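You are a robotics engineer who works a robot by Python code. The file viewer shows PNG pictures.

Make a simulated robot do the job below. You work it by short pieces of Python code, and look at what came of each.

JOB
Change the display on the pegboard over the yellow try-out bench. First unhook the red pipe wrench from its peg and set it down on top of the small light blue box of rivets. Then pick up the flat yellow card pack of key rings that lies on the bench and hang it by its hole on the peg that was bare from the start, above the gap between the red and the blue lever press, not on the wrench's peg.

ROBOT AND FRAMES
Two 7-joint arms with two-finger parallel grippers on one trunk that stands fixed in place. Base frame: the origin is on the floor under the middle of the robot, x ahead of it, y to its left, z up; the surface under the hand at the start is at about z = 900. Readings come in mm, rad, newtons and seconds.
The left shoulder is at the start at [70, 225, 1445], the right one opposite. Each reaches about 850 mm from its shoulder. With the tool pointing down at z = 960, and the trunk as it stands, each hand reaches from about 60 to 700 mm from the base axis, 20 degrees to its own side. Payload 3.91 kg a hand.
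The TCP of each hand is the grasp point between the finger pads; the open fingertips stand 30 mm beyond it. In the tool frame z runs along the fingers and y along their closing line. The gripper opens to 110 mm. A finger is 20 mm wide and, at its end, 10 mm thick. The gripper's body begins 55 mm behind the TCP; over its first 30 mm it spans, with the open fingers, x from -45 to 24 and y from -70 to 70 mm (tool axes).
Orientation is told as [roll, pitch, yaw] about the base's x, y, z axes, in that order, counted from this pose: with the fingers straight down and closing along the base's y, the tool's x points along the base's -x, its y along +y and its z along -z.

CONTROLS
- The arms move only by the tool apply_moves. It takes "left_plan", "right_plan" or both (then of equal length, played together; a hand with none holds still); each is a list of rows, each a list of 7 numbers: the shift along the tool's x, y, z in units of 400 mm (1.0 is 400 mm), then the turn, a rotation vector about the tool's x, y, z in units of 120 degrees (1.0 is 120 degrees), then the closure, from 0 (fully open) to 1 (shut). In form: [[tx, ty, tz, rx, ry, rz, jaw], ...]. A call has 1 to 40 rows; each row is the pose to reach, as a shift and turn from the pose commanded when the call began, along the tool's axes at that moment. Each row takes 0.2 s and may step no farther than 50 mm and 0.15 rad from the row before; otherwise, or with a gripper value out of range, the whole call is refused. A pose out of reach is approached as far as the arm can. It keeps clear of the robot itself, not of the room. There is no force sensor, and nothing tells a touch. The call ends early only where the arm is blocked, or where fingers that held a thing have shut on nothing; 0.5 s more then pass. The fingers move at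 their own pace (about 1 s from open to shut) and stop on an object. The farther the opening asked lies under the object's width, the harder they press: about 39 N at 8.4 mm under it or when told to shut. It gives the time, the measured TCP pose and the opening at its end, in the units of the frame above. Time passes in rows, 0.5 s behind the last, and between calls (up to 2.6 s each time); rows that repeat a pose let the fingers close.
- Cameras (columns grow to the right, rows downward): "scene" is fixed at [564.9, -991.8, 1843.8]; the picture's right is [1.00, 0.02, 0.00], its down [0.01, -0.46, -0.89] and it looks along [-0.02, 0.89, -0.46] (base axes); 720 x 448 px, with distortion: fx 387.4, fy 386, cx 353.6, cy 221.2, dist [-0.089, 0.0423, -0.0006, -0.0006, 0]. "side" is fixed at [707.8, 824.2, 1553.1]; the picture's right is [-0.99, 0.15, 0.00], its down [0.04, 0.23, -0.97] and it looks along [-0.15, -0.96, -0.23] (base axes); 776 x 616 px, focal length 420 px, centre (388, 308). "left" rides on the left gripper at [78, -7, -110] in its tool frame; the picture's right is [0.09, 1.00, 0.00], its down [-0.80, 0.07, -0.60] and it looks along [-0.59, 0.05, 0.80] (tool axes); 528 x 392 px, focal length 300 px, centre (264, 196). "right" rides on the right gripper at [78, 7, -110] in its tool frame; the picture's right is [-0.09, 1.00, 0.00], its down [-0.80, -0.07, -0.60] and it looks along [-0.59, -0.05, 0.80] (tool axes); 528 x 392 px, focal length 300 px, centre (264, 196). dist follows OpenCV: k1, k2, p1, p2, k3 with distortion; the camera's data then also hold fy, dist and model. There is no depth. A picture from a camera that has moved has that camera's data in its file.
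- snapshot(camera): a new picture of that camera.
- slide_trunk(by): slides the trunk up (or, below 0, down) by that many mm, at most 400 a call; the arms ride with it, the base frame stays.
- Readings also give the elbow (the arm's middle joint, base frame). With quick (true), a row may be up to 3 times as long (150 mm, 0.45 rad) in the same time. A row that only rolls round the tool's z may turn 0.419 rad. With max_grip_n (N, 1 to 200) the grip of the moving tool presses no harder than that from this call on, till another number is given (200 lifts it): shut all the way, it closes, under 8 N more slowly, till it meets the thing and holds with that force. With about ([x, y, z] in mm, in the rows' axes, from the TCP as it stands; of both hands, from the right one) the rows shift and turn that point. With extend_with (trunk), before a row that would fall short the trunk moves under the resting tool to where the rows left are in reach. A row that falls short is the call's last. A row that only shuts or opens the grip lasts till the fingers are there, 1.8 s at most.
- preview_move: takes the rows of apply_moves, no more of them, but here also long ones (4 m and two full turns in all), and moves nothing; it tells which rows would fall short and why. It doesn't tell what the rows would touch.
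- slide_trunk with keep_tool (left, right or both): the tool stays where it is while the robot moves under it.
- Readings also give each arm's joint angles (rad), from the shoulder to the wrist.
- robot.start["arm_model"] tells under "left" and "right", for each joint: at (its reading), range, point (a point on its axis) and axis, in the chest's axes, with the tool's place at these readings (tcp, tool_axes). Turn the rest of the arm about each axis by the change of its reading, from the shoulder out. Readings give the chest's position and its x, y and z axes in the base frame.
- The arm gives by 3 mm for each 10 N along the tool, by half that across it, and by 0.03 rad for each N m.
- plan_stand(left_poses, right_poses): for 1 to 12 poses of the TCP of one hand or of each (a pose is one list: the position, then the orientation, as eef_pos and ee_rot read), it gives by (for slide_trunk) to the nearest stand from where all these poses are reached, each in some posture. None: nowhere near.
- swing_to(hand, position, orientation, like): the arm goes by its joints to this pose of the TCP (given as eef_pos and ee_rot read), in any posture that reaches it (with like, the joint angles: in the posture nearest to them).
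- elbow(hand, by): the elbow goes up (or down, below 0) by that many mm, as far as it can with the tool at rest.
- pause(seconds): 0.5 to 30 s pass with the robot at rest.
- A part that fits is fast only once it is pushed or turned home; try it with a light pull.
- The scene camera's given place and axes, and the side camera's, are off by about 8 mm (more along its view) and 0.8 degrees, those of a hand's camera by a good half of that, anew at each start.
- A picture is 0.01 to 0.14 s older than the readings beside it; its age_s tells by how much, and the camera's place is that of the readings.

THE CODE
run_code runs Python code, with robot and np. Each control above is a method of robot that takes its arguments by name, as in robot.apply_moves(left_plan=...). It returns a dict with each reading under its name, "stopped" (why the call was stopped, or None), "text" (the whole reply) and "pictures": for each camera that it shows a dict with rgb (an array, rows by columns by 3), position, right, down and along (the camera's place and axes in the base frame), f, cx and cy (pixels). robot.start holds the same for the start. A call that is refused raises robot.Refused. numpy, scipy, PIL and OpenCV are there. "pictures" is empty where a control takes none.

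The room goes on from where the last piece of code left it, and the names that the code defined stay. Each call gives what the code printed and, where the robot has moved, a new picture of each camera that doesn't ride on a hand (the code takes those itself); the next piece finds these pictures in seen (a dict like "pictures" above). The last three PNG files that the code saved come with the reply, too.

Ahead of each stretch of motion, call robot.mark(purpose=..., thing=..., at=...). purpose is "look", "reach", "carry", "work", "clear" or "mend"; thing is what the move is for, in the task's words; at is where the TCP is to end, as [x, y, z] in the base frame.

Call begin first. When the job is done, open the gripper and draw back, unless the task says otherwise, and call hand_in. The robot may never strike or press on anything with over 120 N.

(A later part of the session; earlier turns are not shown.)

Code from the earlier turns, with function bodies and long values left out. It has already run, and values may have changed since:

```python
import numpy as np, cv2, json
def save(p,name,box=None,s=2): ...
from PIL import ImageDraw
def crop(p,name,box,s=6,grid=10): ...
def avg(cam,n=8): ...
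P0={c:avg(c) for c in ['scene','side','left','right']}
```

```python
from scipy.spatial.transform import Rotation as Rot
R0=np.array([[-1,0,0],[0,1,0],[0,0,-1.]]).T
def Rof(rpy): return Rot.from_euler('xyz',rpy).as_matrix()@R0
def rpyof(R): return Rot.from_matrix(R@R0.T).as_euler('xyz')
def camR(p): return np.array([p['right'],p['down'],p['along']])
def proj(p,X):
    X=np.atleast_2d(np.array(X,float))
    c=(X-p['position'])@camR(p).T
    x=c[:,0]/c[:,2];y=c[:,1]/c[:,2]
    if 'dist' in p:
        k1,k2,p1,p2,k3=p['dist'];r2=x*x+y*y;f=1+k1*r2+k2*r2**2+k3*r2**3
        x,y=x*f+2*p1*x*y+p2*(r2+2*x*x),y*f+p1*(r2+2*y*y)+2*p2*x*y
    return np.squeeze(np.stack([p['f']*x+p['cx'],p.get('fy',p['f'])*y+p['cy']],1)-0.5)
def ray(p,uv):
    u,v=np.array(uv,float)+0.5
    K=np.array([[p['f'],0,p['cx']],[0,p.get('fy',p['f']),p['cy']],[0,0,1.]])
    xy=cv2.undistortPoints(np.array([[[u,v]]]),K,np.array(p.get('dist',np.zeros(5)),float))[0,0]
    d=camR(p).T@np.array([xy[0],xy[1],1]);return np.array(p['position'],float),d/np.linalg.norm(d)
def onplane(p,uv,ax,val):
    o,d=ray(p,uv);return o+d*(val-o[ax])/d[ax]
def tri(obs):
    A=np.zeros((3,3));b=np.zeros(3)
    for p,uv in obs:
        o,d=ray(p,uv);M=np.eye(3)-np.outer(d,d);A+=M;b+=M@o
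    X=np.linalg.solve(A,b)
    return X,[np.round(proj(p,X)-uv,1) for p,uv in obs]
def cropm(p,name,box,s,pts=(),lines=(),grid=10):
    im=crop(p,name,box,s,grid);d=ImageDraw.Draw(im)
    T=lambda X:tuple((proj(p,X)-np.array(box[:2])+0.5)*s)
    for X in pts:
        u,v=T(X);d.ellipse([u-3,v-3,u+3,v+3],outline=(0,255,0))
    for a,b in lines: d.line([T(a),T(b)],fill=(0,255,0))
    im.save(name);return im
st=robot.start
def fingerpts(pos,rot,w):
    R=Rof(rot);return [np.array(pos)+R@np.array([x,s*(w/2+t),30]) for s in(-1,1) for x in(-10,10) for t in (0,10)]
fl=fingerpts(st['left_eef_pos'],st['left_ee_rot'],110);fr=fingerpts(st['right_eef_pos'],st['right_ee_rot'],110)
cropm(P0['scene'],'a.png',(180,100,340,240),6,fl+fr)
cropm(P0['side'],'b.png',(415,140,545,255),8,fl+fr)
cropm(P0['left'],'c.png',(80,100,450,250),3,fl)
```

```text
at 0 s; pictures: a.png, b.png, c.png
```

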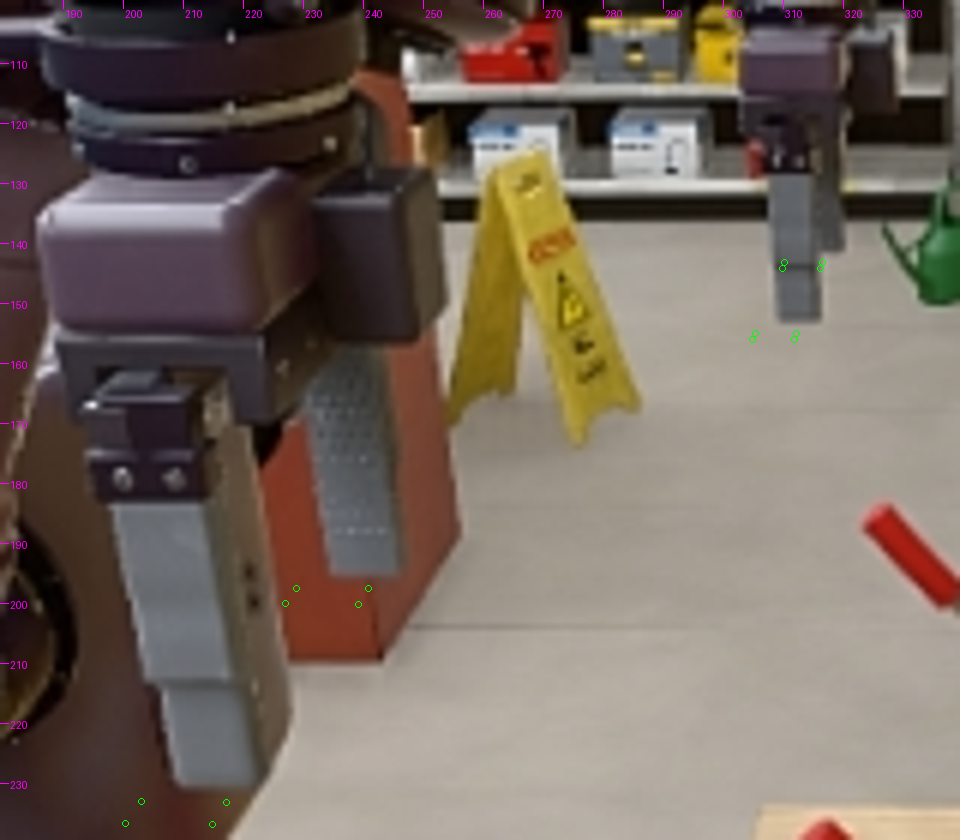

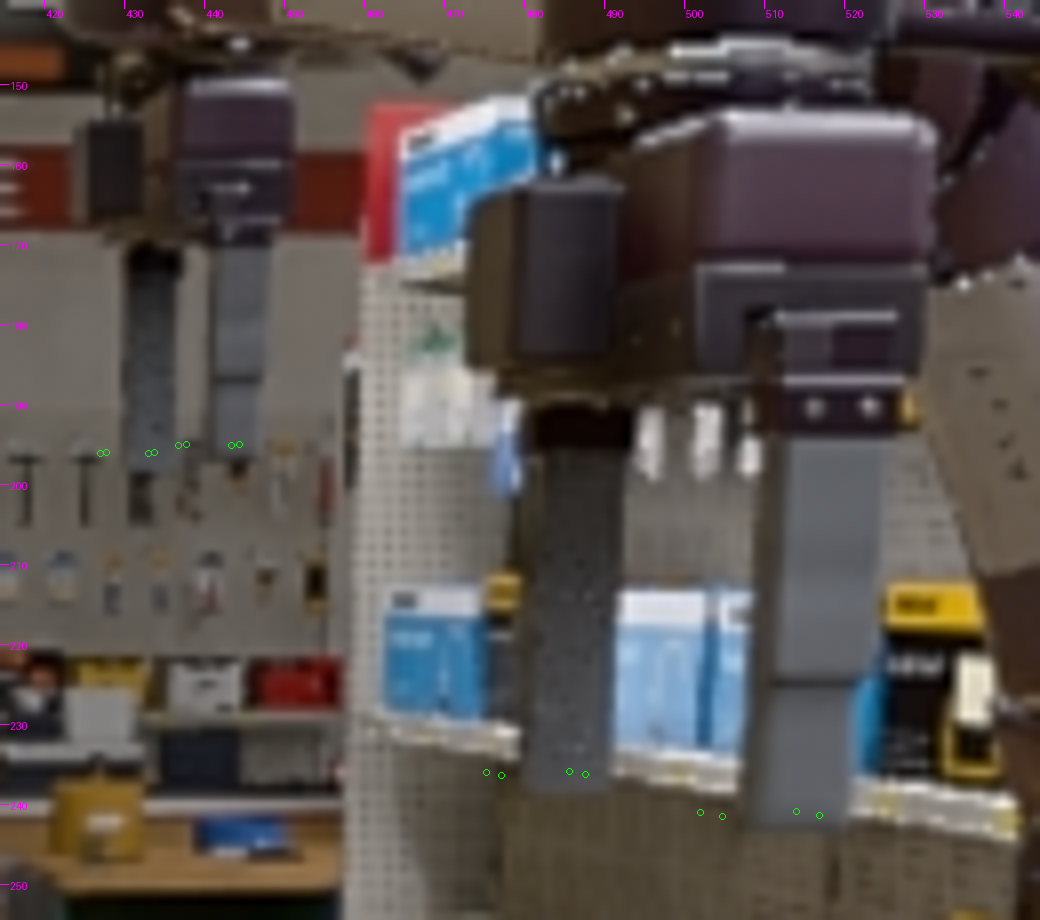

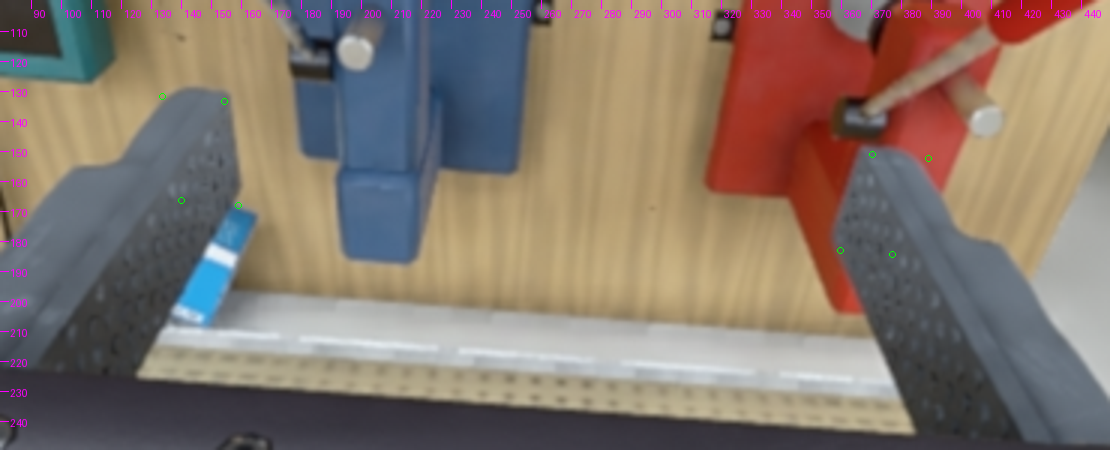

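```python
from scipy.optimize import least_squares
OBS={
'boxA':dict(scene=(447.4,338.8),side=(282.7,455.9)),
'boxB':dict(scene=(480.2,348.5),side=(246.8,449.8),right=(381.8,204.9)),
'boxC':dict(scene=(472.2,377.0),side=(271.3,426.3),right=(348.0,196.3)),
'boxD':dict(scene=(438.0,366.4),side=(304.0,431.3),right=(363.5,170.5)),
'boxDb':dict(scene=(435.2,382.6),side=(305.6,454.0),right=(358.3,159.3)),
'boxCb':dict(scene=(469.3,393.7),right=(343.3,183.7)),
'pk-+':dict(scene=(309.7,285.3),side=(524.5,557.9)),
'pk++':dict(scene=(329.9,285.9),side=(484.1,564.5),left=(299.3,35.6)),
'pk+-':dict(scene=(327.7,307.8),left=(239.3,29.7),right=(507,26.5)),
'pk--':dict(scene=(305.3,307.2),side=(497.3,509.5)),
'bare_tip':dict(scene=(438.2,126.7),side=(270.3,204.5)),
'bare_bend':dict(scene=(442.5,130.7),side=(262.8,211.8)),
'bare_root':dict(scene=(487,131),side=(163.7,212.7)),
'w_tip':dict(scene=(460.5,158.3),side=(287,205.7)),
'w_bend':dict(scene=(465.7,163.7),side=(281.5,211)),
'bdisc':dict(scene=(357.75,313.5),right=(473.75,78.75),side=(406.2,496.5)),
'bram':dict(scene=(357.75,264.25),left=(198,116.5),side=(407.2,409.5)),
'rram':dict(scene=(358.75,209),left=(407.6,139.9),side=(465.2,535.8)),
'rdisc':dict(scene=(358.5,255.75),left=(372.5,96.5)),
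'bhandle':dict(scene=(315,238.5),left=(136.9,50.2),side=(461.2,346.2)),
'rhandle':dict(scene=(325.5,185.25),left=(450.2,85.1),side=(551.8,421.8)),
'bbolt-':dict(scene=(372.75,344.25),right=(419.5,97.5)),
'bbolt+':dict(left=(260.2,102.5),side=(391.5,551.5)),
'button':dict(scene=(347.5,431.5),right=(291.75,91.75),side=(385.5,394.5)),
'lamp':dict(scene=(344.5,410.5),left=(22.8,53.6),right=(315.75,85),side=(391.2,403.8)),
'sdtip':dict(scene=(290,388.25),right=(360.75,1.5),side=(451.2,433.5)),
'pl-+':dict(scene=(369.5,371.75),left=(93.6,90.2),right=(365.25,106),side=(374.8,427.2)),
'pl++':dict(scene=(393.75,372),left=(100.2,118.8),right=(363,129.75),side=(350.5,428.5)),
'pl--':dict(scene=(371,444.75),right=(282,113.75),side=(367.5,394.2)),
'pl+-':dict(scene=(400.25,445),right=(283,136.75),side=(346.5,395.2)),
'speck':dict(scene=(391,366.5),left=(139.5,111.7),right=(383.25,118.75)),
}
def tp(h,v,s=st): return np.array(s[h+'_eef_pos'])+Rof(s[h+'_ee_rot'])@np.array(v,float)
KNOWN=[('scene',tp('right',[0,-63,30]),(215.5,230.5)),('scene',tp('right',[0,55,30]),(240.7,195.3)),
('scene',tp('left',[0,-63,30]),(312.8,153)),('scene',tp('left',[-10,55,30]),(320.3,141.2)),
('side',tp('left',[0,63,30]),(515.3,243)),('side',tp('left',[10,-55,30]),(490.8,238.6)),
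('side',tp('right',[0,-58,30]),(433,198.3)),('side',tp('right',[0,60,30]),(444,197)),
('left',tp('left',[10,-55,30]),(155.5,130.5)),('left',tp('left',[10,55,30]),(367,148.5))]
def adj(p,d):
    q=dict(p);R=camR(p);Rn=Rot.from_rotvec(d[3:]).as_matrix()@R
    q['right'],q['down'],q['along']=Rn;q['position']=p['position']+R.T@d[:3];return q
cams=['scene','side','left','right'];names=list(OBS)
X0=np.array([tri([(P0[c],uv) for c,uv in OBS[n].items()])[0] for n in names])
def res(v):
    C={c:adj(P0[c],v[6*i:6*i+6]) for i,c in enumerate(cams)}
    X=v[24:].reshape(-1,3);r=[]
    for n,x in zip(names,X):
        for c,uv in OBS[n].items(): r+=list((proj(C[c],x)-uv)/0.6)
    for c,x,uv in KNOWN: r+=list((proj(C[c],x)-uv)/(1.0 if c!='left' else 2))
    for i,c in enumerate(cams):
        k=1 if i<2 else .55
        r+=list(v[6*i:6*i+3]/(np.array([5,5,9])*k))+list(v[6*i+3:6*i+6]/(0.009*k))
    return np.array(r)
sol=least_squares(res,np.r_[np.zeros(24),X0.ravel()],x_scale=np.r_[np.tile([1,1,1,.001,.001,.001],4),np.ones(X0.size)],loss='soft_l1')
D={c:sol.x[6*i:6*i+6] for i,c in enumerate(cams)}
C0={c:adj(P0[c],D[c]) for c in cams}
np.set_printoptions(precision=3,suppress=True,linewidth=160)
for c in cams: print(c,D[c])
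W=dict(zip(names,sol.x[24:].reshape(-1,3)))
for n in names: print(n,W[n].round(1),[tuple((proj(C0[c],W[n])-uv).round(1).tolist()) for c,uv in OBS[n].items()])
for c,x,uv in KNOWN: print(c,(proj(C0[c],x)-uv).round(1))
```

```text
scene [-5.912  6.63  -2.872  0.003  0.006 -0.003]
side [-2.225 -0.291  4.922 -0.004  0.003  0.005]
left [ 1.28   2.23  -5.63   0.     0.004  0.006]
right [-0.012  1.176  3.261  0.005  0.006 -0.004]
boxA [ 825.6 -116.4  967.2] [(-0.4, 0.1), (-0.3, -0.1)]
boxB [ 916.1 -155.7  967. ] [(-0.8, -0.2), (-0.2, 0.1), (-0.5, 0.2)]
boxC [ 868.7 -264.1  968.3] [(0.3, 0.1), (0.1, -0.1), (0.2, -0.2)]
boxD [ 779.1 -225.6  967.4] [(-0.2, 0.1), (-0.0, 0.0), (0.1, 0.2)]
boxDb [ 778.4 -225.   899.5] [(-0.1, -0.3), (-0.3, -0.0), (-0.3, -0.3)]
boxCb [ 870.1 -264.4  898.2] [(-0.1, 0.1), (0.1, 0.1)]
pk-+ [359.9 211.6 921.6] [(0.0, 0.0), (0.0, -0.0)]
pk++ [438.7 212.8 919.2] [(0.1, -0.1), (-0.1, 0.0), (0.0, -0.1)]
pk+- [439.5  83.7 919.2] [(-0.1, -0.2), (0.1, 0.0), (-0.1, -0.0)]
pk-- [358.8  81.8 921.6] [(-0.1, -0.0), (-0.1, 0.0)]
bare_tip [ 787.6  154.2 1556.6] [(0.0, -0.1), (0.0, 0.0)]
bare_bend [ 800.   147.7 1546. ] [(-0.0, 0.0), (-0.0, -0.0)]
bare_root [ 937.3  157.2 1544.4] [(0.0, -0.1), (0.0, 0.0)]
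w_tip [ 787.2 -141.4 1556.1] [(0.1, -0.1), (0.1, 0.1)]
w_bend [ 799.8 -145.8 1544.7] [(0.1, -0.1), (0.1, 0.1)]
bdisc [548.8  32.9 937.3] [(0.1, 0.1), (0.0, 0.0), (0.1, -0.0)]
bram [ 548.5   31.9 1144. ] [(0.1, -0.1), (-0.2, 0.3), (0.5, 0.3)]
rram [ 549.4  400.6 1161.4] [(0.2, 0.0), (0.0, -0.0), (0.0, -0.0)]
rdisc [547.3 402.8 936.9] [(-0.1, 0.0), (0.0, 0.0)]
bhandle [ 423.5  -12.3 1263. ] [(0.3, 0.3), (0.0, 0.0), (0.3, -0.2)]
rhandle [ 423.5  356.6 1281.8] [(0.1, 0.1), (0.2, -0.2), (-0.3, -0.0)]
bbolt- [598.4 -75.6 901.3] [(-0.1, 0.1), (0.0, 0.1)]
bbolt+ [598.3 141.4 902. ] [(-0.1, 0.1), (0.1, 0.0)]
button [ 528.9 -427.   965.1] [(-0.0, 0.0), (0.0, 0.0), (0.0, -0.0)]
lamp [ 519.6 -366.3  960.9] [(0.2, 0.1), (-0.2, -0.2), (0.3, 0.1), (0.0, 0.1)]
sdtip [ 357.8 -258.9  907.9] [(0.1, 0.0), (0.0, -0.1), (-0.0, -0.0)]
pl-+ [ 585.6 -237.8  957.7] [(0.3, 0.2), (-0.1, 0.1), (0.2, -0.2), (0.2, -0.0)]
pl++ [ 653.1 -237.8  958.6] [(-0.0, -0.1), (0.0, -0.0), (-0.1, 0.4), (0.2, 0.1)]
pl-- [ 585.5 -454.7  957.3] [(0.1, -0.1), (-0.1, -0.4), (-0.3, -0.1)]
pl+- [ 653.5 -455.4  957.5] [(-0.2, 0.1), (0.1, 0.2), (-0.1, 0.0)]
speck [ 652.2 -164.9  898.3] [(-0.1, -0.0), (0.0, 0.1), (-0.1, -0.0)]
scene [0.1 0. ]
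scene [-1.2  0.2]
scene [-0.1 -0.2]
scene [-0.2  0.2]
side [-0.9  0.3]
side [ 0.5 -0.6]
side [ 0.3 -0.7]
side [-0.5 -0.4]
left [2.  0.3]
left [-1.2  0.2]
at 0 s; pictures: none, as the robot has not moved
```

```python
AM=robot.start['arm_model']
def fk(h,q,chest=None,axes=None):
    m=AM[h];R=np.eye(3);t=np.zeros(3);pts=[];axs=[]
    for i in range(7):
        p=np.array(m['point'][i]);a=np.array(m['axis'][i]);a=a/np.linalg.norm(a)
        pts.append(R@p+t);axs.append(R@a)
        Ri=Rot.from_rotvec(a*(q[i]-m['at'][i])).as_matrix()
        t=R@(p-Ri@p)+t;R=R@Ri
    tcp=R@np.array(m['tcp'])+t;Rt=R@np.array(m['tool_axes']).T
    c=np.array(st['chest position'] if chest is None else chest);A=np.array(st['chest axes'] if axes is None else axes).T
    return A@tcp+c,A@Rt,np.array(pts)@A.T+c
for h in('left','right'):
    p,R,pts=fk(h,st[h+'_joint angles']);print(p,st[h+'_eef_pos'],rpyof(R));print(pts)
def ik(h,pos,R,q0,dz=0,w=0.5):
    rg=np.array(AM[h]['range']);ch=np.array(st['chest position'])+[0,0,dz]
    q0=np.clip(q0,rg[:,0]+1e-3,rg[:,1]-1e-3)
    def f(q):
        p,Rt,_=fk(h,q,ch)
        return np.r_[p-pos,200*Rot.from_matrix(Rt@R.T).as_rotvec(),w*(q-q0)]
    s=least_squares(f,q0,bounds=(rg[:,0],rg[:,1]),max_nfev=60)
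    return s.x,np.linalg.norm(s.fun[:6]),fk(h,s.x,ch)[2]
# wrench from the side camera on plane y=-144
for n,uv in dict(tagtop=(271,205.5),hTL=(267.8,229.7),hTR=(277.3,229.7),hBR=(282,308.5),blackTop=(275,292),nut=(276,300),bot=(277.5,328),botL=(274.5,328),botR=(280.3,328)).items():
    print(n,onplane(C0['side'],uv,1,-135).round(1))
for n,uv in dict(tagTopFar=(472.3,155.3),tagTopNear=(478.7,162),tagBotNear=(475,190),hTopFar=(467.5,178.3),hTopNear=(477.8,182),hBotNearR=(469,247.5),hBotNearL=(461.5,247.5),botNear=(463.5,264),botFar=(457,253)).items():
    print(n,[onplane(C0['scene'],uv,0,x).round(1) for x in (812,823,834)])
```

```text
[ 412.821  136.336 1530.411] [418.5, 135.6, 1529.8] [ 0.001 -0.002 -0.001]
[[  69.901  154.8   1444.416]
 [  69.901  224.8   1444.372]
 [  87.455  243.761 1530.552]
 [ 143.255  274.944 1731.637]
 [ 359.171   88.11  1742.   ]
 [ 412.491  136.161 1720.415]
 [ 412.568  136.24  1665.414]]
[ 353.587 -478.435 1616.157] [359.7, -479.7, 1615.2] [ 0.    -0.002  0.001]
[[  69.902 -155.2   1444.368]
 [  69.902 -225.2   1444.412]
 [ 106.651 -216.124 1526.103]
 [ 203.032 -211.672 1713.708]
 [ 388.401 -420.274 1774.593]
 [ 353.185 -478.489 1806.16 ]
 [ 353.312 -478.445 1751.16 ]]
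tagtop [ 820.4 -135.  1556.5]
hTL [ 830.1 -135.  1505.5]
hTR [ 810.  -135.  1505.4]
hBR [ 809.3 -135.  1329.1]
blackTop [ 822.6 -135.  1367.6]
nut [ 821.5 -135.  1349.2]
bot [ 821.8 -135.  1283.5]
botL [ 828.5 -135.  1283.8]
botR [ 815.6 -135.  1283.3]
tagTopFar [array([ 812. , -146.5, 1565. ]), array([ 823. , -109.5, 1553. ]), array([ 834. ,  -72.5, 1541.1])]
tagTopNear [array([ 812. , -200. , 1567.3]), array([ 823. , -165.3, 1555.4]), array([ 834. , -130.6, 1543.6])]
tagBotNear [array([ 812. , -202.7, 1502.6]), array([ 823. , -168.1, 1487.9]), array([ 834. , -133.5, 1473.3])]
hTopFar [array([ 812. , -132.9, 1503.2]), array([ 823. ,  -95.3, 1488.6]), array([ 834. ,  -57.7, 1474. ])]
hTopNear [array([ 812. , -213.9, 1526.3]), array([ 823. , -179.8, 1512.7]), array([ 834. , -145.7, 1499. ])]
hBotNearR [array([ 812. , -222.9, 1364.5]), array([ 823. , -189.2, 1343.9]), array([ 834. , -155.5, 1323.3])]
hBotNearL [array([ 812. , -164.5, 1328.7]), array([ 823. , -128.3, 1306.5]), array([ 834. ,  -92.1, 1284.3])]
botNear [array([ 812. , -201.2, 1303.3]), array([ 823. , -166.6, 1280. ]), array([ 834. , -131.9, 1256.7])]
botFar [array([ 812. , -132.3, 1291.9]), array([ 823. ,  -94.7, 1268. ]), array([ 834. ,  -57. , 1244.2])]
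at 0 s; pictures: none, as the robot has not moved
```

```python
from scipy.spatial.transform import Slerp, RotationSpline
from scipy.interpolate import CubicSpline, PchipInterpolator
CMD={h:[np.array(st[h+'_eef_pos'],float),Rof(st[h+'_ee_rot'])] for h in('left','right')}
def rows(h,poses):
    p0,Rc=CMD[h]
    return [list(map(float,np.r_[Rc.T@(np.array(p)-p0)/400,Rot.from_matrix(Rc.T@R).as_rotvec()/np.radians(120),j])) for p,R,j in poses]
Rz=lambda d:Rot.from_euler('z',d,degrees=True).as_matrix()
Ry=lambda d:Rot.from_euler('y',d,degrees=True).as_matrix()
Rx=lambda d:Rot.from_euler('x',d,degrees=True).as_matrix()
Rg=Ry(-45)@R0
G=np.array([820,-144,1405.]);Tg=G-25*Rg[:,2]
Tpre=Tg-np.array([110,0,-70])
def simpath(h,poses,q,dzs=None,verbose=True):
    out=[]
    for i,(p,R,*_) in enumerate(poses):
        q,e,pts=ik(h,np.array(p)+5.8*R[:,0],R,q,0 if dzs is None else dzs[i])
        if verbose: print(i,np.round(p),q.round(2),'err %.1f'%e,'elbow',pts[3].round(),'J5',pts[4].round())
        out.append(q)
    return out
def lerp(a,b,n,j=0):
    S=Slerp([0,1],Rot.from_matrix([a[1],b[1]]))
    return [(np.array(a[0])+(np.array(b[0])-np.array(a[0]))*t,S(t).as_matrix(),j) for t in np.arange(1,n+1)/n]
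path=lerp(CMD['right'],(Tpre,Rg),10)+lerp((Tpre,Rg),(Tg,Rg),3)
qs=simpath('right',path,np.array(st['right_joint angles']))
r=robot.preview_move(right_plan=rows('right',path));print(r)
phi=35
Rs=Rz(phi)@Rg@Rz(180)
Gs=np.array([815,-205,977.5]);Ts=Gs-25*Rs[:,2]
print(Ts,rpyof(Rs))
print(robot.plan_stand(right_poses=[list(Ts)+list(rpyof(Rs))]))
print(robot.plan_stand(right_poses=[list(Ts)+list(rpyof(Rs)),list(Tg)+list(rpyof(Rg))]))
Tb=Tg+[-120,0,15]
p2=lerp((Tg,Rg),(Tb,Rg),2)+lerp((Tb,Rg),(Ts+[-60,0,350],Rs),10)+lerp((Ts+[-60,0,350],Rs),(Ts+[0,0,300],Rs),3)
qs2=simpath('right',p2,qs[-1])
```

```text
0 [ 393. -446. 1603.] [ 2.73 -0.11  2.29  1.25 -1.44  2.01  0.95] err 0.0 elbow [ 202. -207. 1714.] J5 [ 414. -391. 1764.]
1 [ 426. -413. 1591.] [ 2.72 -0.11  2.42  1.2  -1.47  2.01  1.06] err 16.0 elbow [ 205. -205. 1712.] J5 [ 440. -360. 1760.]
2 [ 459. -379. 1578.] [ 2.69 -0.11  2.54  1.13 -1.47  2.01  1.18] err 33.3 elbow [ 216. -203. 1706.] J5 [ 468. -328. 1756.]
3 [ 493. -345. 1566.] [ 2.6  -0.16  2.57  1.02 -1.47  2.01  1.28] err 51.8 elbow [ 239. -190. 1691.] J5 [ 500. -289. 1747.]
4 [ 526. -312. 1554.] [ 2.48 -0.21  2.57  0.87 -1.47  2.01  1.39] err 70.9 elbow [ 265. -175. 1668.] J5 [ 534. -244. 1733.]
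5 [ 559. -278. 1542.] [ 2.34 -0.24  2.57  0.67 -1.47  2.01  1.53] err 84.1 elbow [ 292. -166. 1638.] J5 [ 565. -197. 1716.]
6 [ 593. -245. 1529.] [ 2.17 -0.23  2.57  0.38 -1.47  2.01  1.7 ] err 88.8 elbow [ 322. -168. 1598.] J5 [ 591. -153. 1694.]
7 [ 626. -211. 1517.] [ 1.99 -0.19  2.57  0.03 -1.47  2.01  1.85] err 81.2 elbow [ 348. -178. 1549.] J5 [ 600. -118. 1669.]
8 [ 659. -178. 1505.] [ 1.97 -0.25  2.57  0.03 -1.47  2.01  1.92] err 81.7 elbow [ 347. -161. 1542.] J5 [ 597.  -84. 1656.]
9 [ 692. -144. 1493.] [ 1.95 -0.32  2.57  0.03 -1.47  1.96  2.01] err 98.1 elbow [ 344. -141. 1534.] J5 [ 591.  -45. 1640.]
10 [ 729. -144. 1469.] [ 1.9  -0.34  2.57  0.03 -1.47  1.9   2.05] err 115.7 elbow [ 347. -136. 1521.] J5 [ 597.  -36. 1615.]
11 [ 766. -144. 1446.] [ 1.85 -0.36  2.57  0.03 -1.47  1.82  2.09] err 139.5 elbow [ 348. -131. 1508.] J5 [ 601.  -26. 1590.]
12 [ 802. -144. 1423.] [ 1.7  -0.37  2.57  0.03 -0.58  1.2   3.  ] err 121.6 elbow [ 354. -128. 1466.] J5 [ 615.  -21. 1509.]
{'stopped': None, 'text': 'right hand would fall short: row 2, 3, 4, 5, 6, 7, 8, 9, 10, 11, 12, 13 (row 2: joint 3, 5 at its end (1 is at the shoulder); short by 37.0 mm and 0.07 rad; another posture of the arm reaches the last pose; with extend_with the robot looks for a place from which the rows are in reach)', 'right hand would fall short': 'row 2, 3, 4, 5, 6, 7, 8, 9, 10, 11, 12, 13 (row 2: joint 3, 5 at its end (1 is at the shoulder); short by 37.0 mm and 0.07 rad; another posture of the arm reaches the last pose; with extend_with the robot looks for a place from which the rows are in reach)', 'pictures': {}}
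[ 800.519 -215.139  995.178] [ 0.     0.785 -2.531]
{'stopped': None, 'text': 'by: -300.0', 'by': -300.0, 'pictures': {}}
{'stopped': None, 'text': 'by: None', 'by': None, 'pictures': {}}
0 [ 742. -144. 1430.] [ 1.75 -0.4   2.57  0.03 -0.7   1.38  3.  ] err 125.0 elbow [ 349. -119. 1477.] J5 [ 605.   -3. 1531.]
1 [ 682. -144. 1438.] [ 1.86 -0.34  2.57  0.03 -1.47  1.93  2.05] err 112.0 elbow [ 349. -135. 1510.] J5 [ 603.  -35. 1595.]
2 [ 688. -151. 1428.] [ 1.85 -0.32  2.57  0.03 -1.47  1.96  2.27] err 105.9 elbow [ 352. -142. 1507.] J5 [ 609.  -49. 1588.]
3 [ 694. -158. 1419.] [ 1.83 -0.29  2.57  0.03 -1.47  2.01  2.49] err 101.9 elbow [ 355. -151. 1504.] J5 [ 616.  -65. 1583.]
4 [ 700. -165. 1410.] [ 1.82 -0.28  2.57  0.03 -1.47  2.01  2.73] err 100.7 elbow [ 357. -154. 1499.] J5 [ 620.  -71. 1574.]
5 [ 706. -172. 1401.] [ 1.8  -0.26  2.57  0.03 -1.47  2.01  2.97] err 103.6 elbow [ 359. -158. 1495.] J5 [ 624.  -78. 1566.]
6 [ 711. -180. 1391.] [ 1.79 -0.23  2.57  0.03 -1.47  2.01  3.  ] err 116.8 elbow [ 361. -167. 1491.] J5 [ 630.  -97. 1559.]
7 [ 717. -187. 1382.] [ 1.77 -0.19  2.57  0.03 -1.47  2.01  3.  ] err 146.3 elbow [ 364. -178. 1488.] J5 [ 635. -117. 1553.]
8 [ 723. -194. 1373.] [ 1.76 -0.16  2.57  0.03 -1.47  2.01  3.  ] err 184.5 elbow [ 366. -189. 1484.] J5 [ 640. -138. 1546.]
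9 [ 729. -201. 1364.] [ 1.75 -0.12  2.57  0.03 -1.47  2.01  3.  ] err 227.0 elbow [ 367. -199. 1481.] J5 [ 644. -159. 1539.]
10 [ 735. -208. 1354.] [ 1.73 -0.09  2.57  0.03 -1.47  2.01  3.  ] err 271.8 elbow [ 369. -210. 1477.] J5 [ 647. -180. 1531.]
11 [ 741. -215. 1345.] [ 1.75 -0.07  2.57  0.09 -1.47  2.01  3.  ] err 317.6 elbow [ 368. -217. 1481.] J5 [ 650. -201. 1526.]
12 [ 761. -215. 1329.] [ 1.7  -0.06  2.57  0.03 -1.47  2.01  3.  ] err 324.7 elbow [ 370. -219. 1467.] J5 [ 651. -198. 1513.]
13 [ 781. -215. 1312.] [ 1.68 -0.06  2.57  0.03 -1.47  2.01  3.  ] err 333.0 elbow [ 370. -218. 1462.] J5 [ 652. -196. 1502.]
14 [ 801. -215. 1295.] [ 1.67 -0.06  2.57  0.03 -1.47  2.01  3.  ] err 342.6 elbow [ 370. -217. 1456.] J5 [ 653. -194. 1492.]
at 0 s; pictures: scene, side
```

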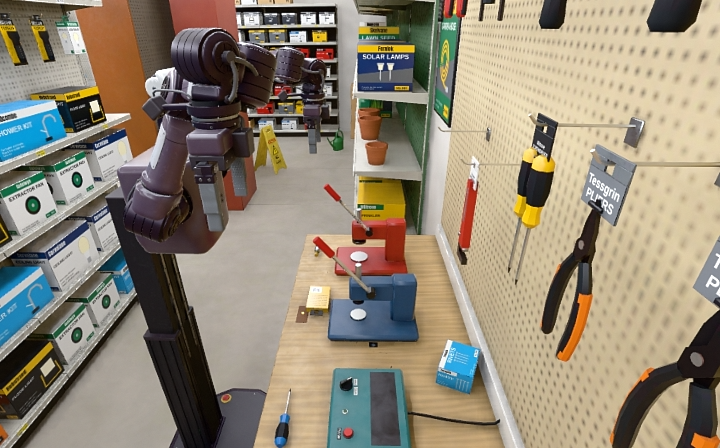

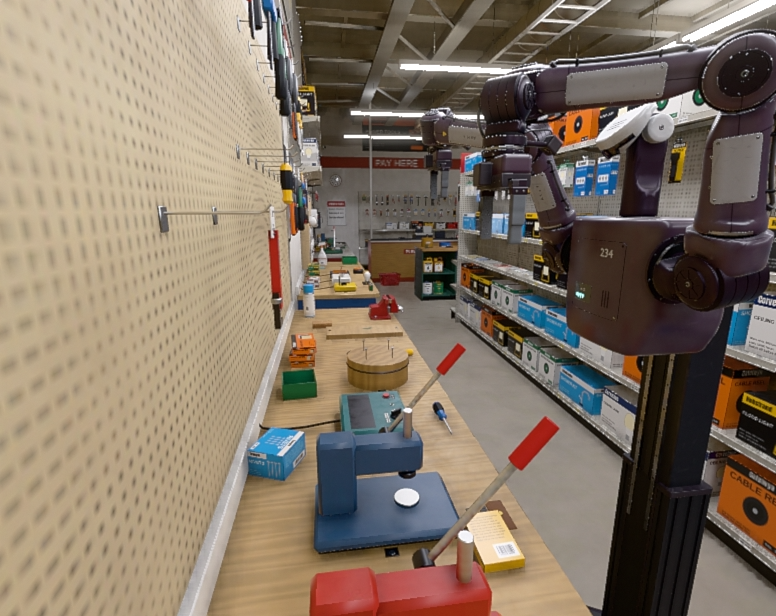

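```python
def rod(a,th):
    K=np.array([[0,-a[2],a[1]],[a[2],0,-a[0]],[-a[1],a[0],0]]);return np.eye(3)+np.sin(th)*K+(1-np.cos(th))*K@K
_M={h:dict(P=np.array(AM[h]['point']),A=np.array(AM[h]['axis'])/np.linalg.norm(AM[h]['axis'],axis=1)[:,None],at=np.array(AM[h]['at']),tcp=np.array(AM[h]['tcp']),T=np.array(AM[h]['tool_axes']).T) for h in AM}
def fk(h,q,chest=None,axes=None,wantax=False):
    m=_M[h];R=np.eye(3);t=np.zeros(3);pts=[];axs=[]
    for i in range(7):
        p=m['P'][i];a=m['A'][i]
        pts.append(R@p+t);axs.append(R@a)
        Ri=rod(a,q[i]-m['at'][i]);t=R@(p-Ri@p)+t;R=R@Ri
    tcp=R@m['tcp']+t;Rt=R@m['T']
    c=np.array(st['chest position'] if chest is None else chest);A=np.array(st['chest axes'] if axes is None else axes).T
    if wantax: return A@tcp+c,A@Rt,np.array(pts)@A.T+c,np.array(axs)@A.T
    return A@tcp+c,A@Rt,np.array(pts)@A.T+c
def ik(h,pos,R,q0,dz=0,w=0.5):
    rg=np.array(AM[h]['range']);ch=np.array(st['chest position'])+[0,0,dz]
    q0=np.clip(q0,rg[:,0]+1e-3,rg[:,1]-1e-3)
    def f(q):
        p,Rt,_=fk(h,q,ch)
        return np.r_[p-pos,200*Rot.from_matrix(Rt@R.T).as_rotvec(),w*(q-q0)]
    def J(q):
        p,Rt,pts,ax=fk(h,q,ch,wantax=True)
        return np.r_[np.cross(ax,p-pts).T,200*ax.T,w*np.eye(7)]
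    s=least_squares(f,q0,jac=J,bounds=(rg[:,0],rg[:,1]),max_nfev=80)
    return s.x,np.linalg.norm(s.fun[:6]),fk(h,s.x,ch)[2]
rng=np.random.default_rng(0)
def allik(h,p,R,dz=0,n=60,show=True):
    rg=np.array(AM[h]['range']);S=[]
    for i in range(n):
        q,e,pts=ik(h,np.array(p)+5.8*R[:,0],R,rng.uniform(rg[:,0],rg[:,1]),dz,w=.1)
        if e<1 and all(np.abs(q-s[0]).max()>.25 for s in S): S.append((q,pts))
    S.sort(key=lambda s:s[0][2])
    if show:
        for q,pts in S: print(q.round(2),'margin %.2f'%np.minimum(q-rg[:,0],rg[:,1]-q).min(),'elbow',pts[3].round(),'J5',pts[4].round())
    return S
print('pre');allik('right',Tpre,Rg);print('grasp');allik('right',Tg,Rg);print('set');allik('right',Ts,Rs,-300);
```

```text
pre
[ 2.36  0.38 -2.09  1.3  -1.07  0.13  2.53] margin 0.39 elbow [ 278. -321. 1639.] J5 [ 496. -138. 1670.]
[ 2.09  0.45 -1.62  1.22 -1.34 -0.17  2.33] margin 0.13 elbow [ 312. -337. 1583.] J5 [ 508. -153. 1681.]
[ 1.93  0.44 -1.32  1.17 -1.47 -0.37  2.23] margin 0.00 elbow [ 330. -334. 1548.] J5 [ 516. -166. 1684.]
[ 1.28  0.05 -0.52  1.29  1.13 -1.88 -0.66] margin 0.13 elbow [ 362. -229. 1375.] J5 [ 530. -100. 1567.]
[ 1.18  0.01 -0.36  1.4   0.63 -1.81 -0.29] margin 0.19 elbow [ 354. -221. 1347.] J5 [ 517. -123. 1561.]
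[ 1.29 -0.24  0.3   1.22 -1.33 -1.93  1.15] margin 0.08 elbow [ 357. -161. 1381.] J5 [ 552. -208. 1584.]
grasp
[ 2.02  0.13 -2.09  0.68 -0.95  0.19  2.28] margin 0.47 elbow [ 345. -245. 1565.] J5 [ 605. -134. 1599.]
[ 1.91  0.15 -1.75  0.59 -1.07 -0.05  2.04] margin 0.39 elbow [ 353. -249. 1542.] J5 [ 612. -148. 1607.]
[ 1.78  0.16 -1.26  0.53 -1.14 -0.43  1.75] margin 0.33 elbow [ 362. -254. 1512.] J5 [ 620. -175. 1605.]
[ 1.67  0.16 -0.91  0.55 -1.12 -0.73  1.55] margin 0.35 elbow [ 366. -257. 1485.] J5 [ 624. -194. 1592.]
[ 1.37  0.06 -0.28  0.78 -0.74 -1.27  0.92] margin 0.46 elbow [ 368. -239. 1405.] J5 [ 617. -201. 1538.]
[ 1.28 -0.01 -0.17  0.89 -0.37 -1.37  0.52] margin 0.39 elbow [ 363. -219. 1377.] J5 [ 608. -180. 1519.]
[ 1.25 -0.09 -0.14  0.92  0.12 -1.39  0.04] margin 0.31 elbow [ 359. -194. 1368.] J5 [ 602. -147. 1510.]
[ 1.29 -0.19 -0.07  0.85  0.56 -1.33 -0.39] margin 0.22 elbow [ 358. -168. 1381.] J5 [ 604. -116. 1518.]
[ 1.46 -0.34  0.28  0.65  1.   -1.05 -0.95] margin 0.06 elbow [ 355. -131. 1431.] J5 [ 611.  -91. 1553.]
[ 1.6  -0.4   0.67  0.55  1.11 -0.74 -1.21] margin 0.00 elbow [ 350. -119. 1468.] J5 [ 612.  -96. 1579.]
[ 2.12 -0.38  2.4   0.8   0.7   0.39 -2.27] margin 0.02 elbow [ 319. -126. 1580.] J5 [ 602. -166. 1589.]
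set
[ 1.91  0.34 -2.57  0.77 -0.07  0.64 -0.97] margin 0.00 elbow [ 346. -315. 1223.] J5 [ 623. -294. 1158.]
[ 1.82  0.39 -2.22  0.71 -0.44  0.6  -1.33] margin 0.35 elbow [ 348. -324. 1204.] J5 [ 629. -285. 1170.]
[ 1.64  0.29 -1.47  0.34 -0.99  0.31 -2.05] margin 0.30 elbow [ 363. -291. 1165.] J5 [ 647. -298. 1192.]
[ 1.58  0.2  -0.46  0.03 -1.03 -0.44 -2.76] margin 0.00 elbow [ 365. -277. 1166.] J5 [ 644. -339. 1160.]
[ 1.32  0.18  0.11  0.42 -0.93 -0.94 -2.99] margin 0.01 elbow [ 361. -281. 1092.] J5 [ 639. -339. 1122.]
[ 1.23  0.07  0.37  0.59 -0.72 -1.18  3.  ] margin 0.00 elbow [ 358. -253. 1062.] J5 [ 632. -321. 1105.]
[ 1.19 -0.03  0.5   0.71 -0.45 -1.29  2.7 ] margin 0.31 elbow [ 355. -225. 1050.] J5 [ 626. -299. 1102.]
[ 1.19 -0.1   0.56  0.76 -0.18 -1.33  2.42] margin 0.30 elbow [ 355. -206. 1049.] J5 [ 624. -280. 1107.]
[ 1.22 -0.15  0.6   0.76  0.12 -1.34  2.13] margin 0.25 elbow [ 356. -192. 1057.] J5 [ 626. -262. 1119.]
[ 1.28 -0.18  0.67  0.71  0.42 -1.3   1.83] margin 0.22 elbow [ 360. -184. 1075.] J5 [ 631. -248. 1135.]
[ 1.41 -0.18  0.84  0.57  0.75 -1.16  1.46] margin 0.22 elbow [ 366. -186. 1111.] J5 [ 642. -243. 1160.]
[1.65 0.17 2.57 0.08 1.04 0.33 0.4 ] margin 0.00 elbow [ 364. -286. 1150.] J5 [ 645. -335. 1168.]
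at 0 s; pictures: none, as the robot has not moved
```

```python
def swingdev(h,q0,q1,dz=0,show=False):
    ch=np.array(st['chest position'])+[0,0,dz]
    F=[fk(h,q0+(q1-q0)*t,ch) for t in np.linspace(0,1,21)]
    Pp=np.array([f[0] for f in F]);a,b=Pp[0],Pp[-1];u=(b-a);L=np.linalg.norm(u);u/=L
    s=np.clip((Pp-a)@u,0,L);dev=np.linalg.norm(Pp-a-s[:,None]*u,axis=1)
    ang=sum(Rot.from_matrix(F[i][1].T@F[i+1][1]).magnitude() for i in range(20))
    if show:
        for f in F[::2]: print(f[0].round(),'z',f[1][:,2].round(2),'elbow',f[2][3].round(),'J6',f[2][5].round())
    return dev.max().round(),(min(a[2],b[2])-Pp[:,2].min()).round(),Pp[:,0].max().round(),round(ang,2),np.linalg.norm(np.diff(Pp,axis=0),axis=1).sum().round()
q0=np.array(st['right_joint angles'])
for T,R in [(Tpre,Rg),([660,-170,1480],Rg),([640,-200,1500],Ry(-55)@R0),([660,-170,1500],Rz(10)@Ry(-55)@R0),([600,-250,1500],Rz(15)@Ry(-50)@R0)]:
    print(T,rpyof(R))
    for q,pts in allik('right',T,R,show=False,n=80):
        print('  ',q.round(2),swingdev('right',q0,q))
```

```text
[ 692.322 -144.    1492.678] [ 0.    -0.785  0.   ]
   [ 2.12  0.45 -1.67  1.23 -1.31 -0.13  2.34] (np.float64(614.0), np.float64(0.0), np.float64(688.0), 6.03, np.float64(1927.0))
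   [ 1.93  0.44 -1.32  1.17 -1.47 -0.37  2.23] (np.float64(566.0), np.float64(0.0), np.float64(688.0), 6.01, np.float64(1826.0))
   [ 1.38  0.08 -0.67  1.17  1.47 -1.98 -0.91] (np.float64(408.0), np.float64(0.0), np.float64(697.0), 5.72, np.float64(1483.0))
   [ 1.29  0.05 -0.54  1.27  1.19 -1.89 -0.7 ] (np.float64(396.0), np.float64(0.0), np.float64(704.0), 5.68, np.float64(1469.0))
   [ 1.18  0.01 -0.37  1.4   0.66 -1.82 -0.31] (np.float64(387.0), np.float64(0.0), np.float64(711.0), 5.64, np.float64(1456.0))
   [ 1.14 -0.02 -0.27  1.44  0.33 -1.8  -0.07] (np.float64(385.0), np.float64(0.0), np.float64(713.0), 5.62, np.float64(1443.0))
   [ 1.12 -0.07 -0.13  1.45 -0.11 -1.79  0.25] (np.float64(382.0), np.float64(0.0), np.float64(713.0), 5.62, np.float64(1420.0))
   [ 1.13 -0.11 -0.03  1.43 -0.41 -1.8   0.47] (np.float64(381.0), np.float64(0.0), np.float64(711.0), 5.64, np.float64(1402.0))
   [ 1.22 -0.19  0.18  1.31 -1.03 -1.86  0.93] (np.float64(383.0), np.float64(0.0), np.float64(701.0), 5.71, np.float64(1366.0))
   [ 1.3  -0.25  0.32  1.2  -1.37 -1.94  1.18] (np.float64(384.0), np.float64(0.0), np.float64(695.0), 5.78, np.float64(1346.0))
[660, -170, 1480] [ 0.    -0.785  0.   ]
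   [ 2.3   0.57 -1.91  1.48 -1.2  -0.02  2.49] (np.float64(638.0), np.float64(0.0), np.float64(656.0), 6.03, np.float64(1983.0))
   [ 2.01  0.6  -1.47  1.42 -1.43 -0.27  2.36] (np.float64(570.0), np.float64(0.0), np.float64(656.0), 5.99, np.float64(1852.0))
   [ 1.2   0.19 -0.57  1.5   1.12 -1.99 -0.6 ] (np.float64(388.0), np.float64(0.0), np.float64(671.0), 5.67, np.float64(1473.0))
   [ 1.13  0.14 -0.45  1.55  0.86 -1.93 -0.44] (np.float64(374.0), np.float64(0.0), np.float64(676.0), 5.65, np.float64(1449.0))
   [ 1.06  0.07 -0.3   1.6   0.48 -1.88 -0.19] (np.float64(358.0), np.float64(0.0), np.float64(681.0), 5.63, np.float64(1419.0))
   [ 1.02 -0.04 -0.1   1.63 -0.06 -1.86  0.17] (np.float64(350.0), np.float64(0.0), np.float64(686.0), 5.61, np.float64(1373.0))
   [ 1.03 -0.12  0.03  1.61 -0.43 -1.88  0.41] (np.float64(347.0), np.float64(0.0), np.float64(685.0), 5.63, np.float64(1342.0))
   [ 1.06 -0.19  0.15  1.57 -0.72 -1.91  0.6 ] (np.float64(347.0), np.float64(0.0), np.float64(683.0), 5.65, np.float64(1316.0))
   [-0.88  2.57  1.28  1.47 -1.23 -0.04  2.47] (np.float64(498.0), np.float64(86.0), np.float64(656.0), 5.75, np.float64(2044.0))
   [-1.08  2.54  1.59  1.43 -1.39 -0.21  2.38] (np.float64(502.0), np.float64(104.0), np.float64(656.0), 5.72, np.float64(2062.0))
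[640, -200, 1500] [ 0.   -0.96  0.  ]
   [ 2.44  0.73 -2.03  1.72 -1.06 -0.14  2.54] (np.float64(655.0), np.float64(0.0), np.float64(637.0), 5.91, np.float64(2024.0))
   [ 2.21  0.78 -1.72  1.69 -1.22 -0.26  2.45] (np.float64(608.0), np.float64(0.0), np.float64(637.0), 5.87, np.float64(1934.0))
   [ 1.9   0.77 -1.29  1.64 -1.42 -0.45  2.34] (np.float64(542.0), np.float64(0.0), np.float64(637.0), 5.84, np.float64(1798.0))
   [ 1.22  0.35 -0.67  1.63  1.46 -2.01 -0.81] (np.float64(399.0), np.float64(0.0), np.float64(640.0), 5.55, np.float64(1447.0))
   [ 1.12  0.27 -0.52  1.69  1.2  -1.91 -0.68] (np.float64(377.0), np.float64(0.0), np.float64(644.0), 5.52, np.float64(1407.0))
   [ 1.04  0.19 -0.39  1.74  0.89 -1.84 -0.5 ] (np.float64(357.0), np.float64(0.0), np.float64(647.0), 5.49, np.float64(1377.0))
   [ 0.95  0.08 -0.19  1.8   0.35 -1.79 -0.15] (np.float64(331.0), np.float64(0.0), np.float64(651.0), 5.45, np.float64(1332.0))
   [ 0.93 -0.   -0.06  1.81 -0.02 -1.78  0.08] (np.float64(317.0), np.float64(0.0), np.float64(654.0), 5.44, np.float64(1301.0))
   [ 0.95 -0.1   0.09  1.79 -0.46 -1.79  0.36] (np.float64(314.0), np.float64(0.0), np.float64(655.0), 5.45, np.float64(1264.0))
   [ 1.17 -0.38  0.53  1.63 -1.46 -2.01  0.95] (np.float64(320.0), np.float64(0.0), np.float64(649.0), 5.58, np.float64(1183.0))
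   [-0.52  2.51  0.84  1.74 -0.89 -0.03  2.65] (np.float64(497.0), np.float64(79.0), np.float64(637.0), 5.6, np.float64(1971.0))
[660, -170, 1500] [ 0.    -0.96   0.175]
   [ 1.93  0.76 -1.37  1.58 -1.24 -0.31  2.17] (np.float64(556.0), np.float64(0.0), np.float64(657.0), 5.66, np.float64(1841.0))
   [ 1.75  0.71 -1.1   1.55 -1.36 -0.44  2.09] (np.float64(513.0), np.float64(0.0), np.float64(657.0), 5.65, np.float64(1751.0))
   [ 1.13  0.08 -0.38  1.57  1.28 -1.85 -1.  ] (np.float64(347.0), np.float64(0.0), np.float64(668.0), 5.64, np.float64(1343.0))
   [ 1.06  0.02 -0.27  1.63  0.97 -1.79 -0.79] (np.float64(334.0), np.float64(0.0), np.float64(671.0), 5.59, np.float64(1327.0))
   [ 0.99 -0.05 -0.14  1.69  0.56 -1.75 -0.51] (np.float64(322.0), np.float64(0.0), np.float64(675.0), 5.53, np.float64(1308.0))
   [ 0.97 -0.11 -0.04  1.72  0.2  -1.73 -0.27] (np.float64(320.0), np.float64(0.0), np.float64(678.0), 5.49, np.float64(1290.0))
   [ 0.97 -0.17  0.08  1.72 -0.15 -1.73 -0.02] (np.float64(320.0), np.float64(0.0), np.float64(678.0), 5.46, np.float64(1270.0))
   [ 1.02 -0.25  0.26  1.68 -0.71 -1.76  0.36] (np.float64(319.0), np.float64(0.0), np.float64(674.0), 5.44, np.float64(1237.0))
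   [ 1.16 -0.36  0.5   1.56 -1.32 -1.87  0.77] (np.float64(325.0), np.float64(0.0), np.float64(665.0), 5.49, np.float64(1203.0))
   [-0.52  2.57  0.76  1.68 -0.69  0.07  2.55] (np.float64(508.0), np.float64(79.0), np.float64(657.0), 5.47, np.float64(2044.0))
   [-0.76  2.43  1.12  1.64 -0.93 -0.05  2.38] (np.float64(494.0), np.float64(95.0), np.float64(657.0), 5.45, np.float64(2013.0))
   [-1.06  2.38  1.56  1.6  -1.15 -0.22  2.23] (np.float64(496.0), np.float64(122.0), np.float64(657.0), 5.42, np.float64(2035.0))
[600, -250, 1500] [ 0.    -0.873  0.262]
   [ 2.86  0.83 -2.54  1.83 -0.72  0.25  2.33] (np.float64(695.0), np.float64(0.0), np.float64(596.0), 5.73, np.float64(2092.0))
   [ 2.61  0.97 -2.17  1.79 -0.97  0.15  2.2 ] (np.float64(649.0), np.float64(0.0), np.float64(596.0), 5.68, np.float64(2003.0))
   [ 2.08  1.04 -1.46  1.74 -1.29 -0.05  2.06] (np.float64(556.0), np.float64(0.0), np.float64(596.0), 5.61, np.float64(1816.0))
   [ 1.76  0.98 -1.02  1.7  -1.47 -0.19  1.99] (np.float64(492.0), np.float64(0.0), np.float64(596.0), 5.6, np.float64(1681.0))
   [ 0.98 -0.1   0.2   1.86  0.18 -2.01 -0.52] (np.float64(290.0), np.float64(0.0), np.float64(624.0), 5.63, np.float64(1166.0))
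   [ 1.01 -0.23  0.35  1.86 -0.18 -2.01 -0.32] (np.float64(276.0), np.float64(0.0), np.float64(628.0), 5.59, np.float64(1133.0))
   [-0.19  2.44  0.41  1.84 -0.54  0.3   2.43] (np.float64(494.0), np.float64(58.0), np.float64(596.0), 5.49, np.float64(1878.0))
   [-0.34  2.27  0.69  1.82 -0.79  0.22  2.3 ] (np.float64(471.0), np.float64(66.0), np.float64(596.0), 5.48, np.float64(1813.0))
   [-0.86  2.1   1.41  1.76 -1.17  0.03  2.11] (np.float64(461.0), np.float64(110.0), np.float64(596.0), 5.47, np.float64(1786.0))
at 0 s; pictures: none, as the robot has not moved
```

```python
from scipy.sparse import lil_matrix
def optpath(h,q0,q1,T,R,N=16,lam=60,dz=0,wr=200,marg=0.03,xmax=None,init=None):
    rg=np.array(AM[h]['range']);ch=np.array(st['chest position'])+[0,0,dz]
    lo=np.tile(rg[:,0]+marg,N);hi=np.tile(rg[:,1]-marg,N)
    Q=np.array([q0+(q1-q0)*t for t in np.arange(1,N+1)/N]) if init is None else init
    Tt=np.array(T)+5.8*R[:,0]
    def ev(v):
        Q=np.r_[[q0],v.reshape(N,7)];F=[fk(h,q,ch,wantax=True) for q in Q]
        Js=[np.r_[np.cross(f[3],f[0]-f[2]).T,wr*f[3].T,lam*np.eye(7)] for f in F]
        r=[];J=np.zeros((13*N+6,7*N))
        for i in range(N):
            r+=list(F[i+1][0]-F[i][0])+list(wr*Rot.from_matrix(F[i+1][1]@F[i][1].T).as_rotvec())+list(lam*(Q[i+1]-Q[i]))
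            J[13*i:13*i+13,7*i:7*i+7]=Js[i+1]
            if i>0: J[13*i:13*i+13,7*i-7:7*i]=-Js[i]
        r+=list(10*(F[N][0]-Tt))+list(10*wr*Rot.from_matrix(F[N][1]@R.T).as_rotvec())
        J[-6:,-7:]=10*Js[N][:6]
        return np.array(r),J
    s=least_squares(lambda v:ev(v)[0],np.clip(Q.ravel(),lo+1e-4,hi-1e-4),jac=lambda v:ev(v)[1],bounds=(lo,hi),max_nfev=150)
    return np.r_[[q0],s.x.reshape(N,7)],s.cost
def showpath(h,Q,dz=0):
    ch=np.array(st['chest position'])+[0,0,dz]
    for q in Q:
        p,R,pts=fk(h,q,ch);print(q.round(2),(p-5.8*R[:,0]).round(),np.degrees(rpyof(R)).round(),'el',pts[3].round())
for R,T in[(Rg,Tg+[-50,0,30]),(Rg@Rz(180),Tg+[-50,0,30])]:
    S=allik('right',T,R,show=False,n=80)
    seen_c=[]
    for q1,_ in S:
        Q,c=optpath('right',q0,q1,T,R,N=12)
        if all(abs(c-x)>0.02*c for x in seen_c):
            seen_c.append(c);print('cost',c,rpyof(R));showpath('right',Q)
```

```text
cost 70543.34683996919 [ 0.    -0.785  0.   ]
[ 2.72 -0.1   2.15  1.25 -1.21  2.01  1.03] [ 359. -478. 1616.] [ 0. -0.  0.] el [ 203. -212. 1714.]
[ 2.37 -0.28  1.92  1.23 -0.98  1.98  1.02] [ 387. -464. 1598.] [-12.  24.   4.] el [ 279. -161. 1651.]
[ 1.97 -0.37  1.57  1.18 -0.8   1.98  0.93] [ 417. -448. 1583.] [-24.  49.   2.] el [ 334. -135. 1556.]
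[ 1.58 -0.37  1.21  1.13 -0.69  1.95  0.78] [ 449. -426. 1571.] [-52.  73. -20.] el [ 356. -134. 1455.]
[ 1.27 -0.37  0.94  1.17 -0.61  1.78  0.66] [ 480. -400. 1560.] [-157.   73. -118.] el [ 346. -131. 1372.]
[ 1.   -0.36  0.75  1.26 -0.57  1.52  0.56] [ 513. -371. 1549.] [ 176.   49. -140.] el [ 318. -131. 1304.]
[ 0.78 -0.35  0.62  1.41 -0.54  1.18  0.49] [ 549. -342. 1539.] [ 167.   23. -143.] el [ 282. -132. 1252.]
[ 0.6  -0.33  0.51  1.58 -0.5   0.77  0.44] [ 586. -311. 1528.] [ 161.   -2. -143.] el [ 246. -137. 1217.]
[ 0.49 -0.29  0.41  1.74 -0.45  0.29  0.4 ] [ 624. -279. 1516.] [ 155.  -27. -140.] el [ 223. -148. 1197.]
[ 0.49 -0.21  0.3   1.84 -0.38 -0.23  0.38] [ 661. -247. 1503.] [ 143.  -51. -131.] el [ 226. -169. 1193.]
[ 0.62 -0.11  0.16  1.81 -0.31 -0.77  0.37] [ 695. -213. 1488.] [106. -71. -97.] el [ 259. -196. 1212.]
[ 0.86 -0.04  0.02  1.61 -0.27 -1.24  0.38] [ 726. -179. 1471.] [ 27. -67. -22.] el [ 310. -214. 1263.]
[ 1.16 -0.05 -0.12  1.2  -0.25 -1.58  0.38] [ 752. -144. 1453.] [  0. -45.  -0.] el [ 353. -208. 1344.]
cost 68079.71129161946 [0.    0.785 3.142]
[ 2.72 -0.1   2.15  1.25 -1.21  2.01  1.03] [ 359. -478. 1616.] [ 0. -0.  0.] el [ 203. -212. 1714.]
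[ 2.4  -0.31  1.82  1.32 -0.86  1.98  1.14] [ 343. -468. 1613.] [-13.  25.  -4.] el [ 271. -153. 1656.]
[ 1.96 -0.37  1.36  1.38 -0.57  1.98  1.11] [ 332. -453. 1617.] [-29.  49. -19.] el [ 334. -135. 1556.]
[ 1.5  -0.28  0.89  1.44 -0.33  1.98  0.98] [ 332. -417. 1624.] [-64.  65. -56.] el [ 363. -158. 1436.]
[ 1.14  0.04  0.45  1.45 -0.16  1.98  0.71] [ 348. -374. 1631.] [-109.   63. -112.] el [ 350. -246. 1337.]
[ 1.01  0.47  0.04  1.39 -0.04  1.98  0.34] [ 387. -329. 1626.] [-117.   53. -139.] el [ 307. -362. 1319.]
[ 1.18  0.83 -0.5   1.26  0.03  1.98 -0.02] [ 441. -295. 1607.] [-106.   46. -148.] el [ 271. -439. 1380.]
[ 1.56  0.98 -1.15  1.17  0.05  1.85 -0.29] [ 496. -266. 1584.] [ -93.   42. -155.] el [ 251. -465. 1450.]
[ 1.95  0.98 -1.74  1.15 -0.04  1.62 -0.51] [ 551. -239. 1559.] [ -80.   39. -162.] el [ 242. -463. 1510.]
[ 2.23  0.87 -2.11  1.18 -0.2   1.32 -0.67] [ 606. -213. 1534.] [ -62.   38. -168.] el [ 240. -444. 1563.]
[ 2.37  0.7  -2.3   1.22 -0.36  0.97 -0.69] [ 658. -189. 1508.] [ -42.   38. -173.] el [ 246. -408. 1606.]
[ 2.4   0.46 -2.4   1.2  -0.51  0.64 -0.61] [ 707. -166. 1481.] [ -22.   40. -177.] el [ 266. -347. 1638.]
[ 2.34  0.14 -2.49  1.06 -0.7   0.38 -0.46] [ 752. -144. 1453.] [  -0.   45. -180.] el [ 297. -254. 1640.]
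cost 36667.2063702503 [0.    0.785 3.142]
[ 2.72 -0.1   2.15  1.25 -1.21  2.01  1.03] [ 359. -478. 1616.] [ 0. -0.  0.] el [ 203. -212. 1714.]
[ 2.79 -0.1   2.4   1.24 -0.93  1.8   1.27] [ 401. -461. 1611.] [-4.  6. 14.] el [ 186. -208. 1721.]
[ 2.82 -0.13  2.52  1.28 -0.55  1.66  1.51] [ 442. -442. 1602.] [-8. 11. 28.] el [ 179. -198. 1723.]
[ 2.81 -0.17  2.54  1.3  -0.13  1.54  1.72] [ 482. -423. 1592.] [-12.  16.  42.] el [ 183. -184. 1720.]
[ 2.77 -0.22  2.52  1.3   0.23  1.41  1.85] [ 523. -397. 1577.] [-14.  19.  56.] el [ 192. -171. 1714.]
[ 2.68 -0.28  2.44  1.25  0.58  1.26  1.94] [ 563. -371. 1563.] [-16.  23.  71.] el [ 212. -155. 1700.]
[ 2.55 -0.34  2.28  1.16  0.9   1.06  2.01] [ 602. -345. 1549.] [-17.  26.  85.] el [ 241. -141. 1677.]
[ 2.38 -0.37  2.06  1.01  1.17  0.81  2.04] [ 640. -317. 1535.] [-17.  29. 100.] el [ 273. -133. 1646.]
[ 2.2  -0.37  1.78  0.82  1.36  0.5   2.04] [ 677. -289. 1521.] [-16.  31. 115.] el [ 304. -135. 1611.]
[ 2.04 -0.37  1.45  0.67  1.44  0.12  2.  ] [ 710. -257. 1506.] [-15.  35. 130.] el [ 325. -135. 1576.]
[ 1.88 -0.37  1.06  0.58  1.44 -0.3   1.95] [ 737. -224. 1489.] [-12.  39. 145.] el [ 339. -133. 1541.]
[ 1.7  -0.37  0.6   0.6   1.42 -0.78  1.93] [ 749. -187. 1472.] [ -7.  41. 162.] el [ 349. -127. 1497.]
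[ 1.47 -0.37  0.22  0.79  1.31 -1.13  1.92] [ 752. -145. 1453.] [ -0.  45. 180.] el [ 352. -120. 1436.]
at 0 s; pictures: none, as the robot has not moved
```

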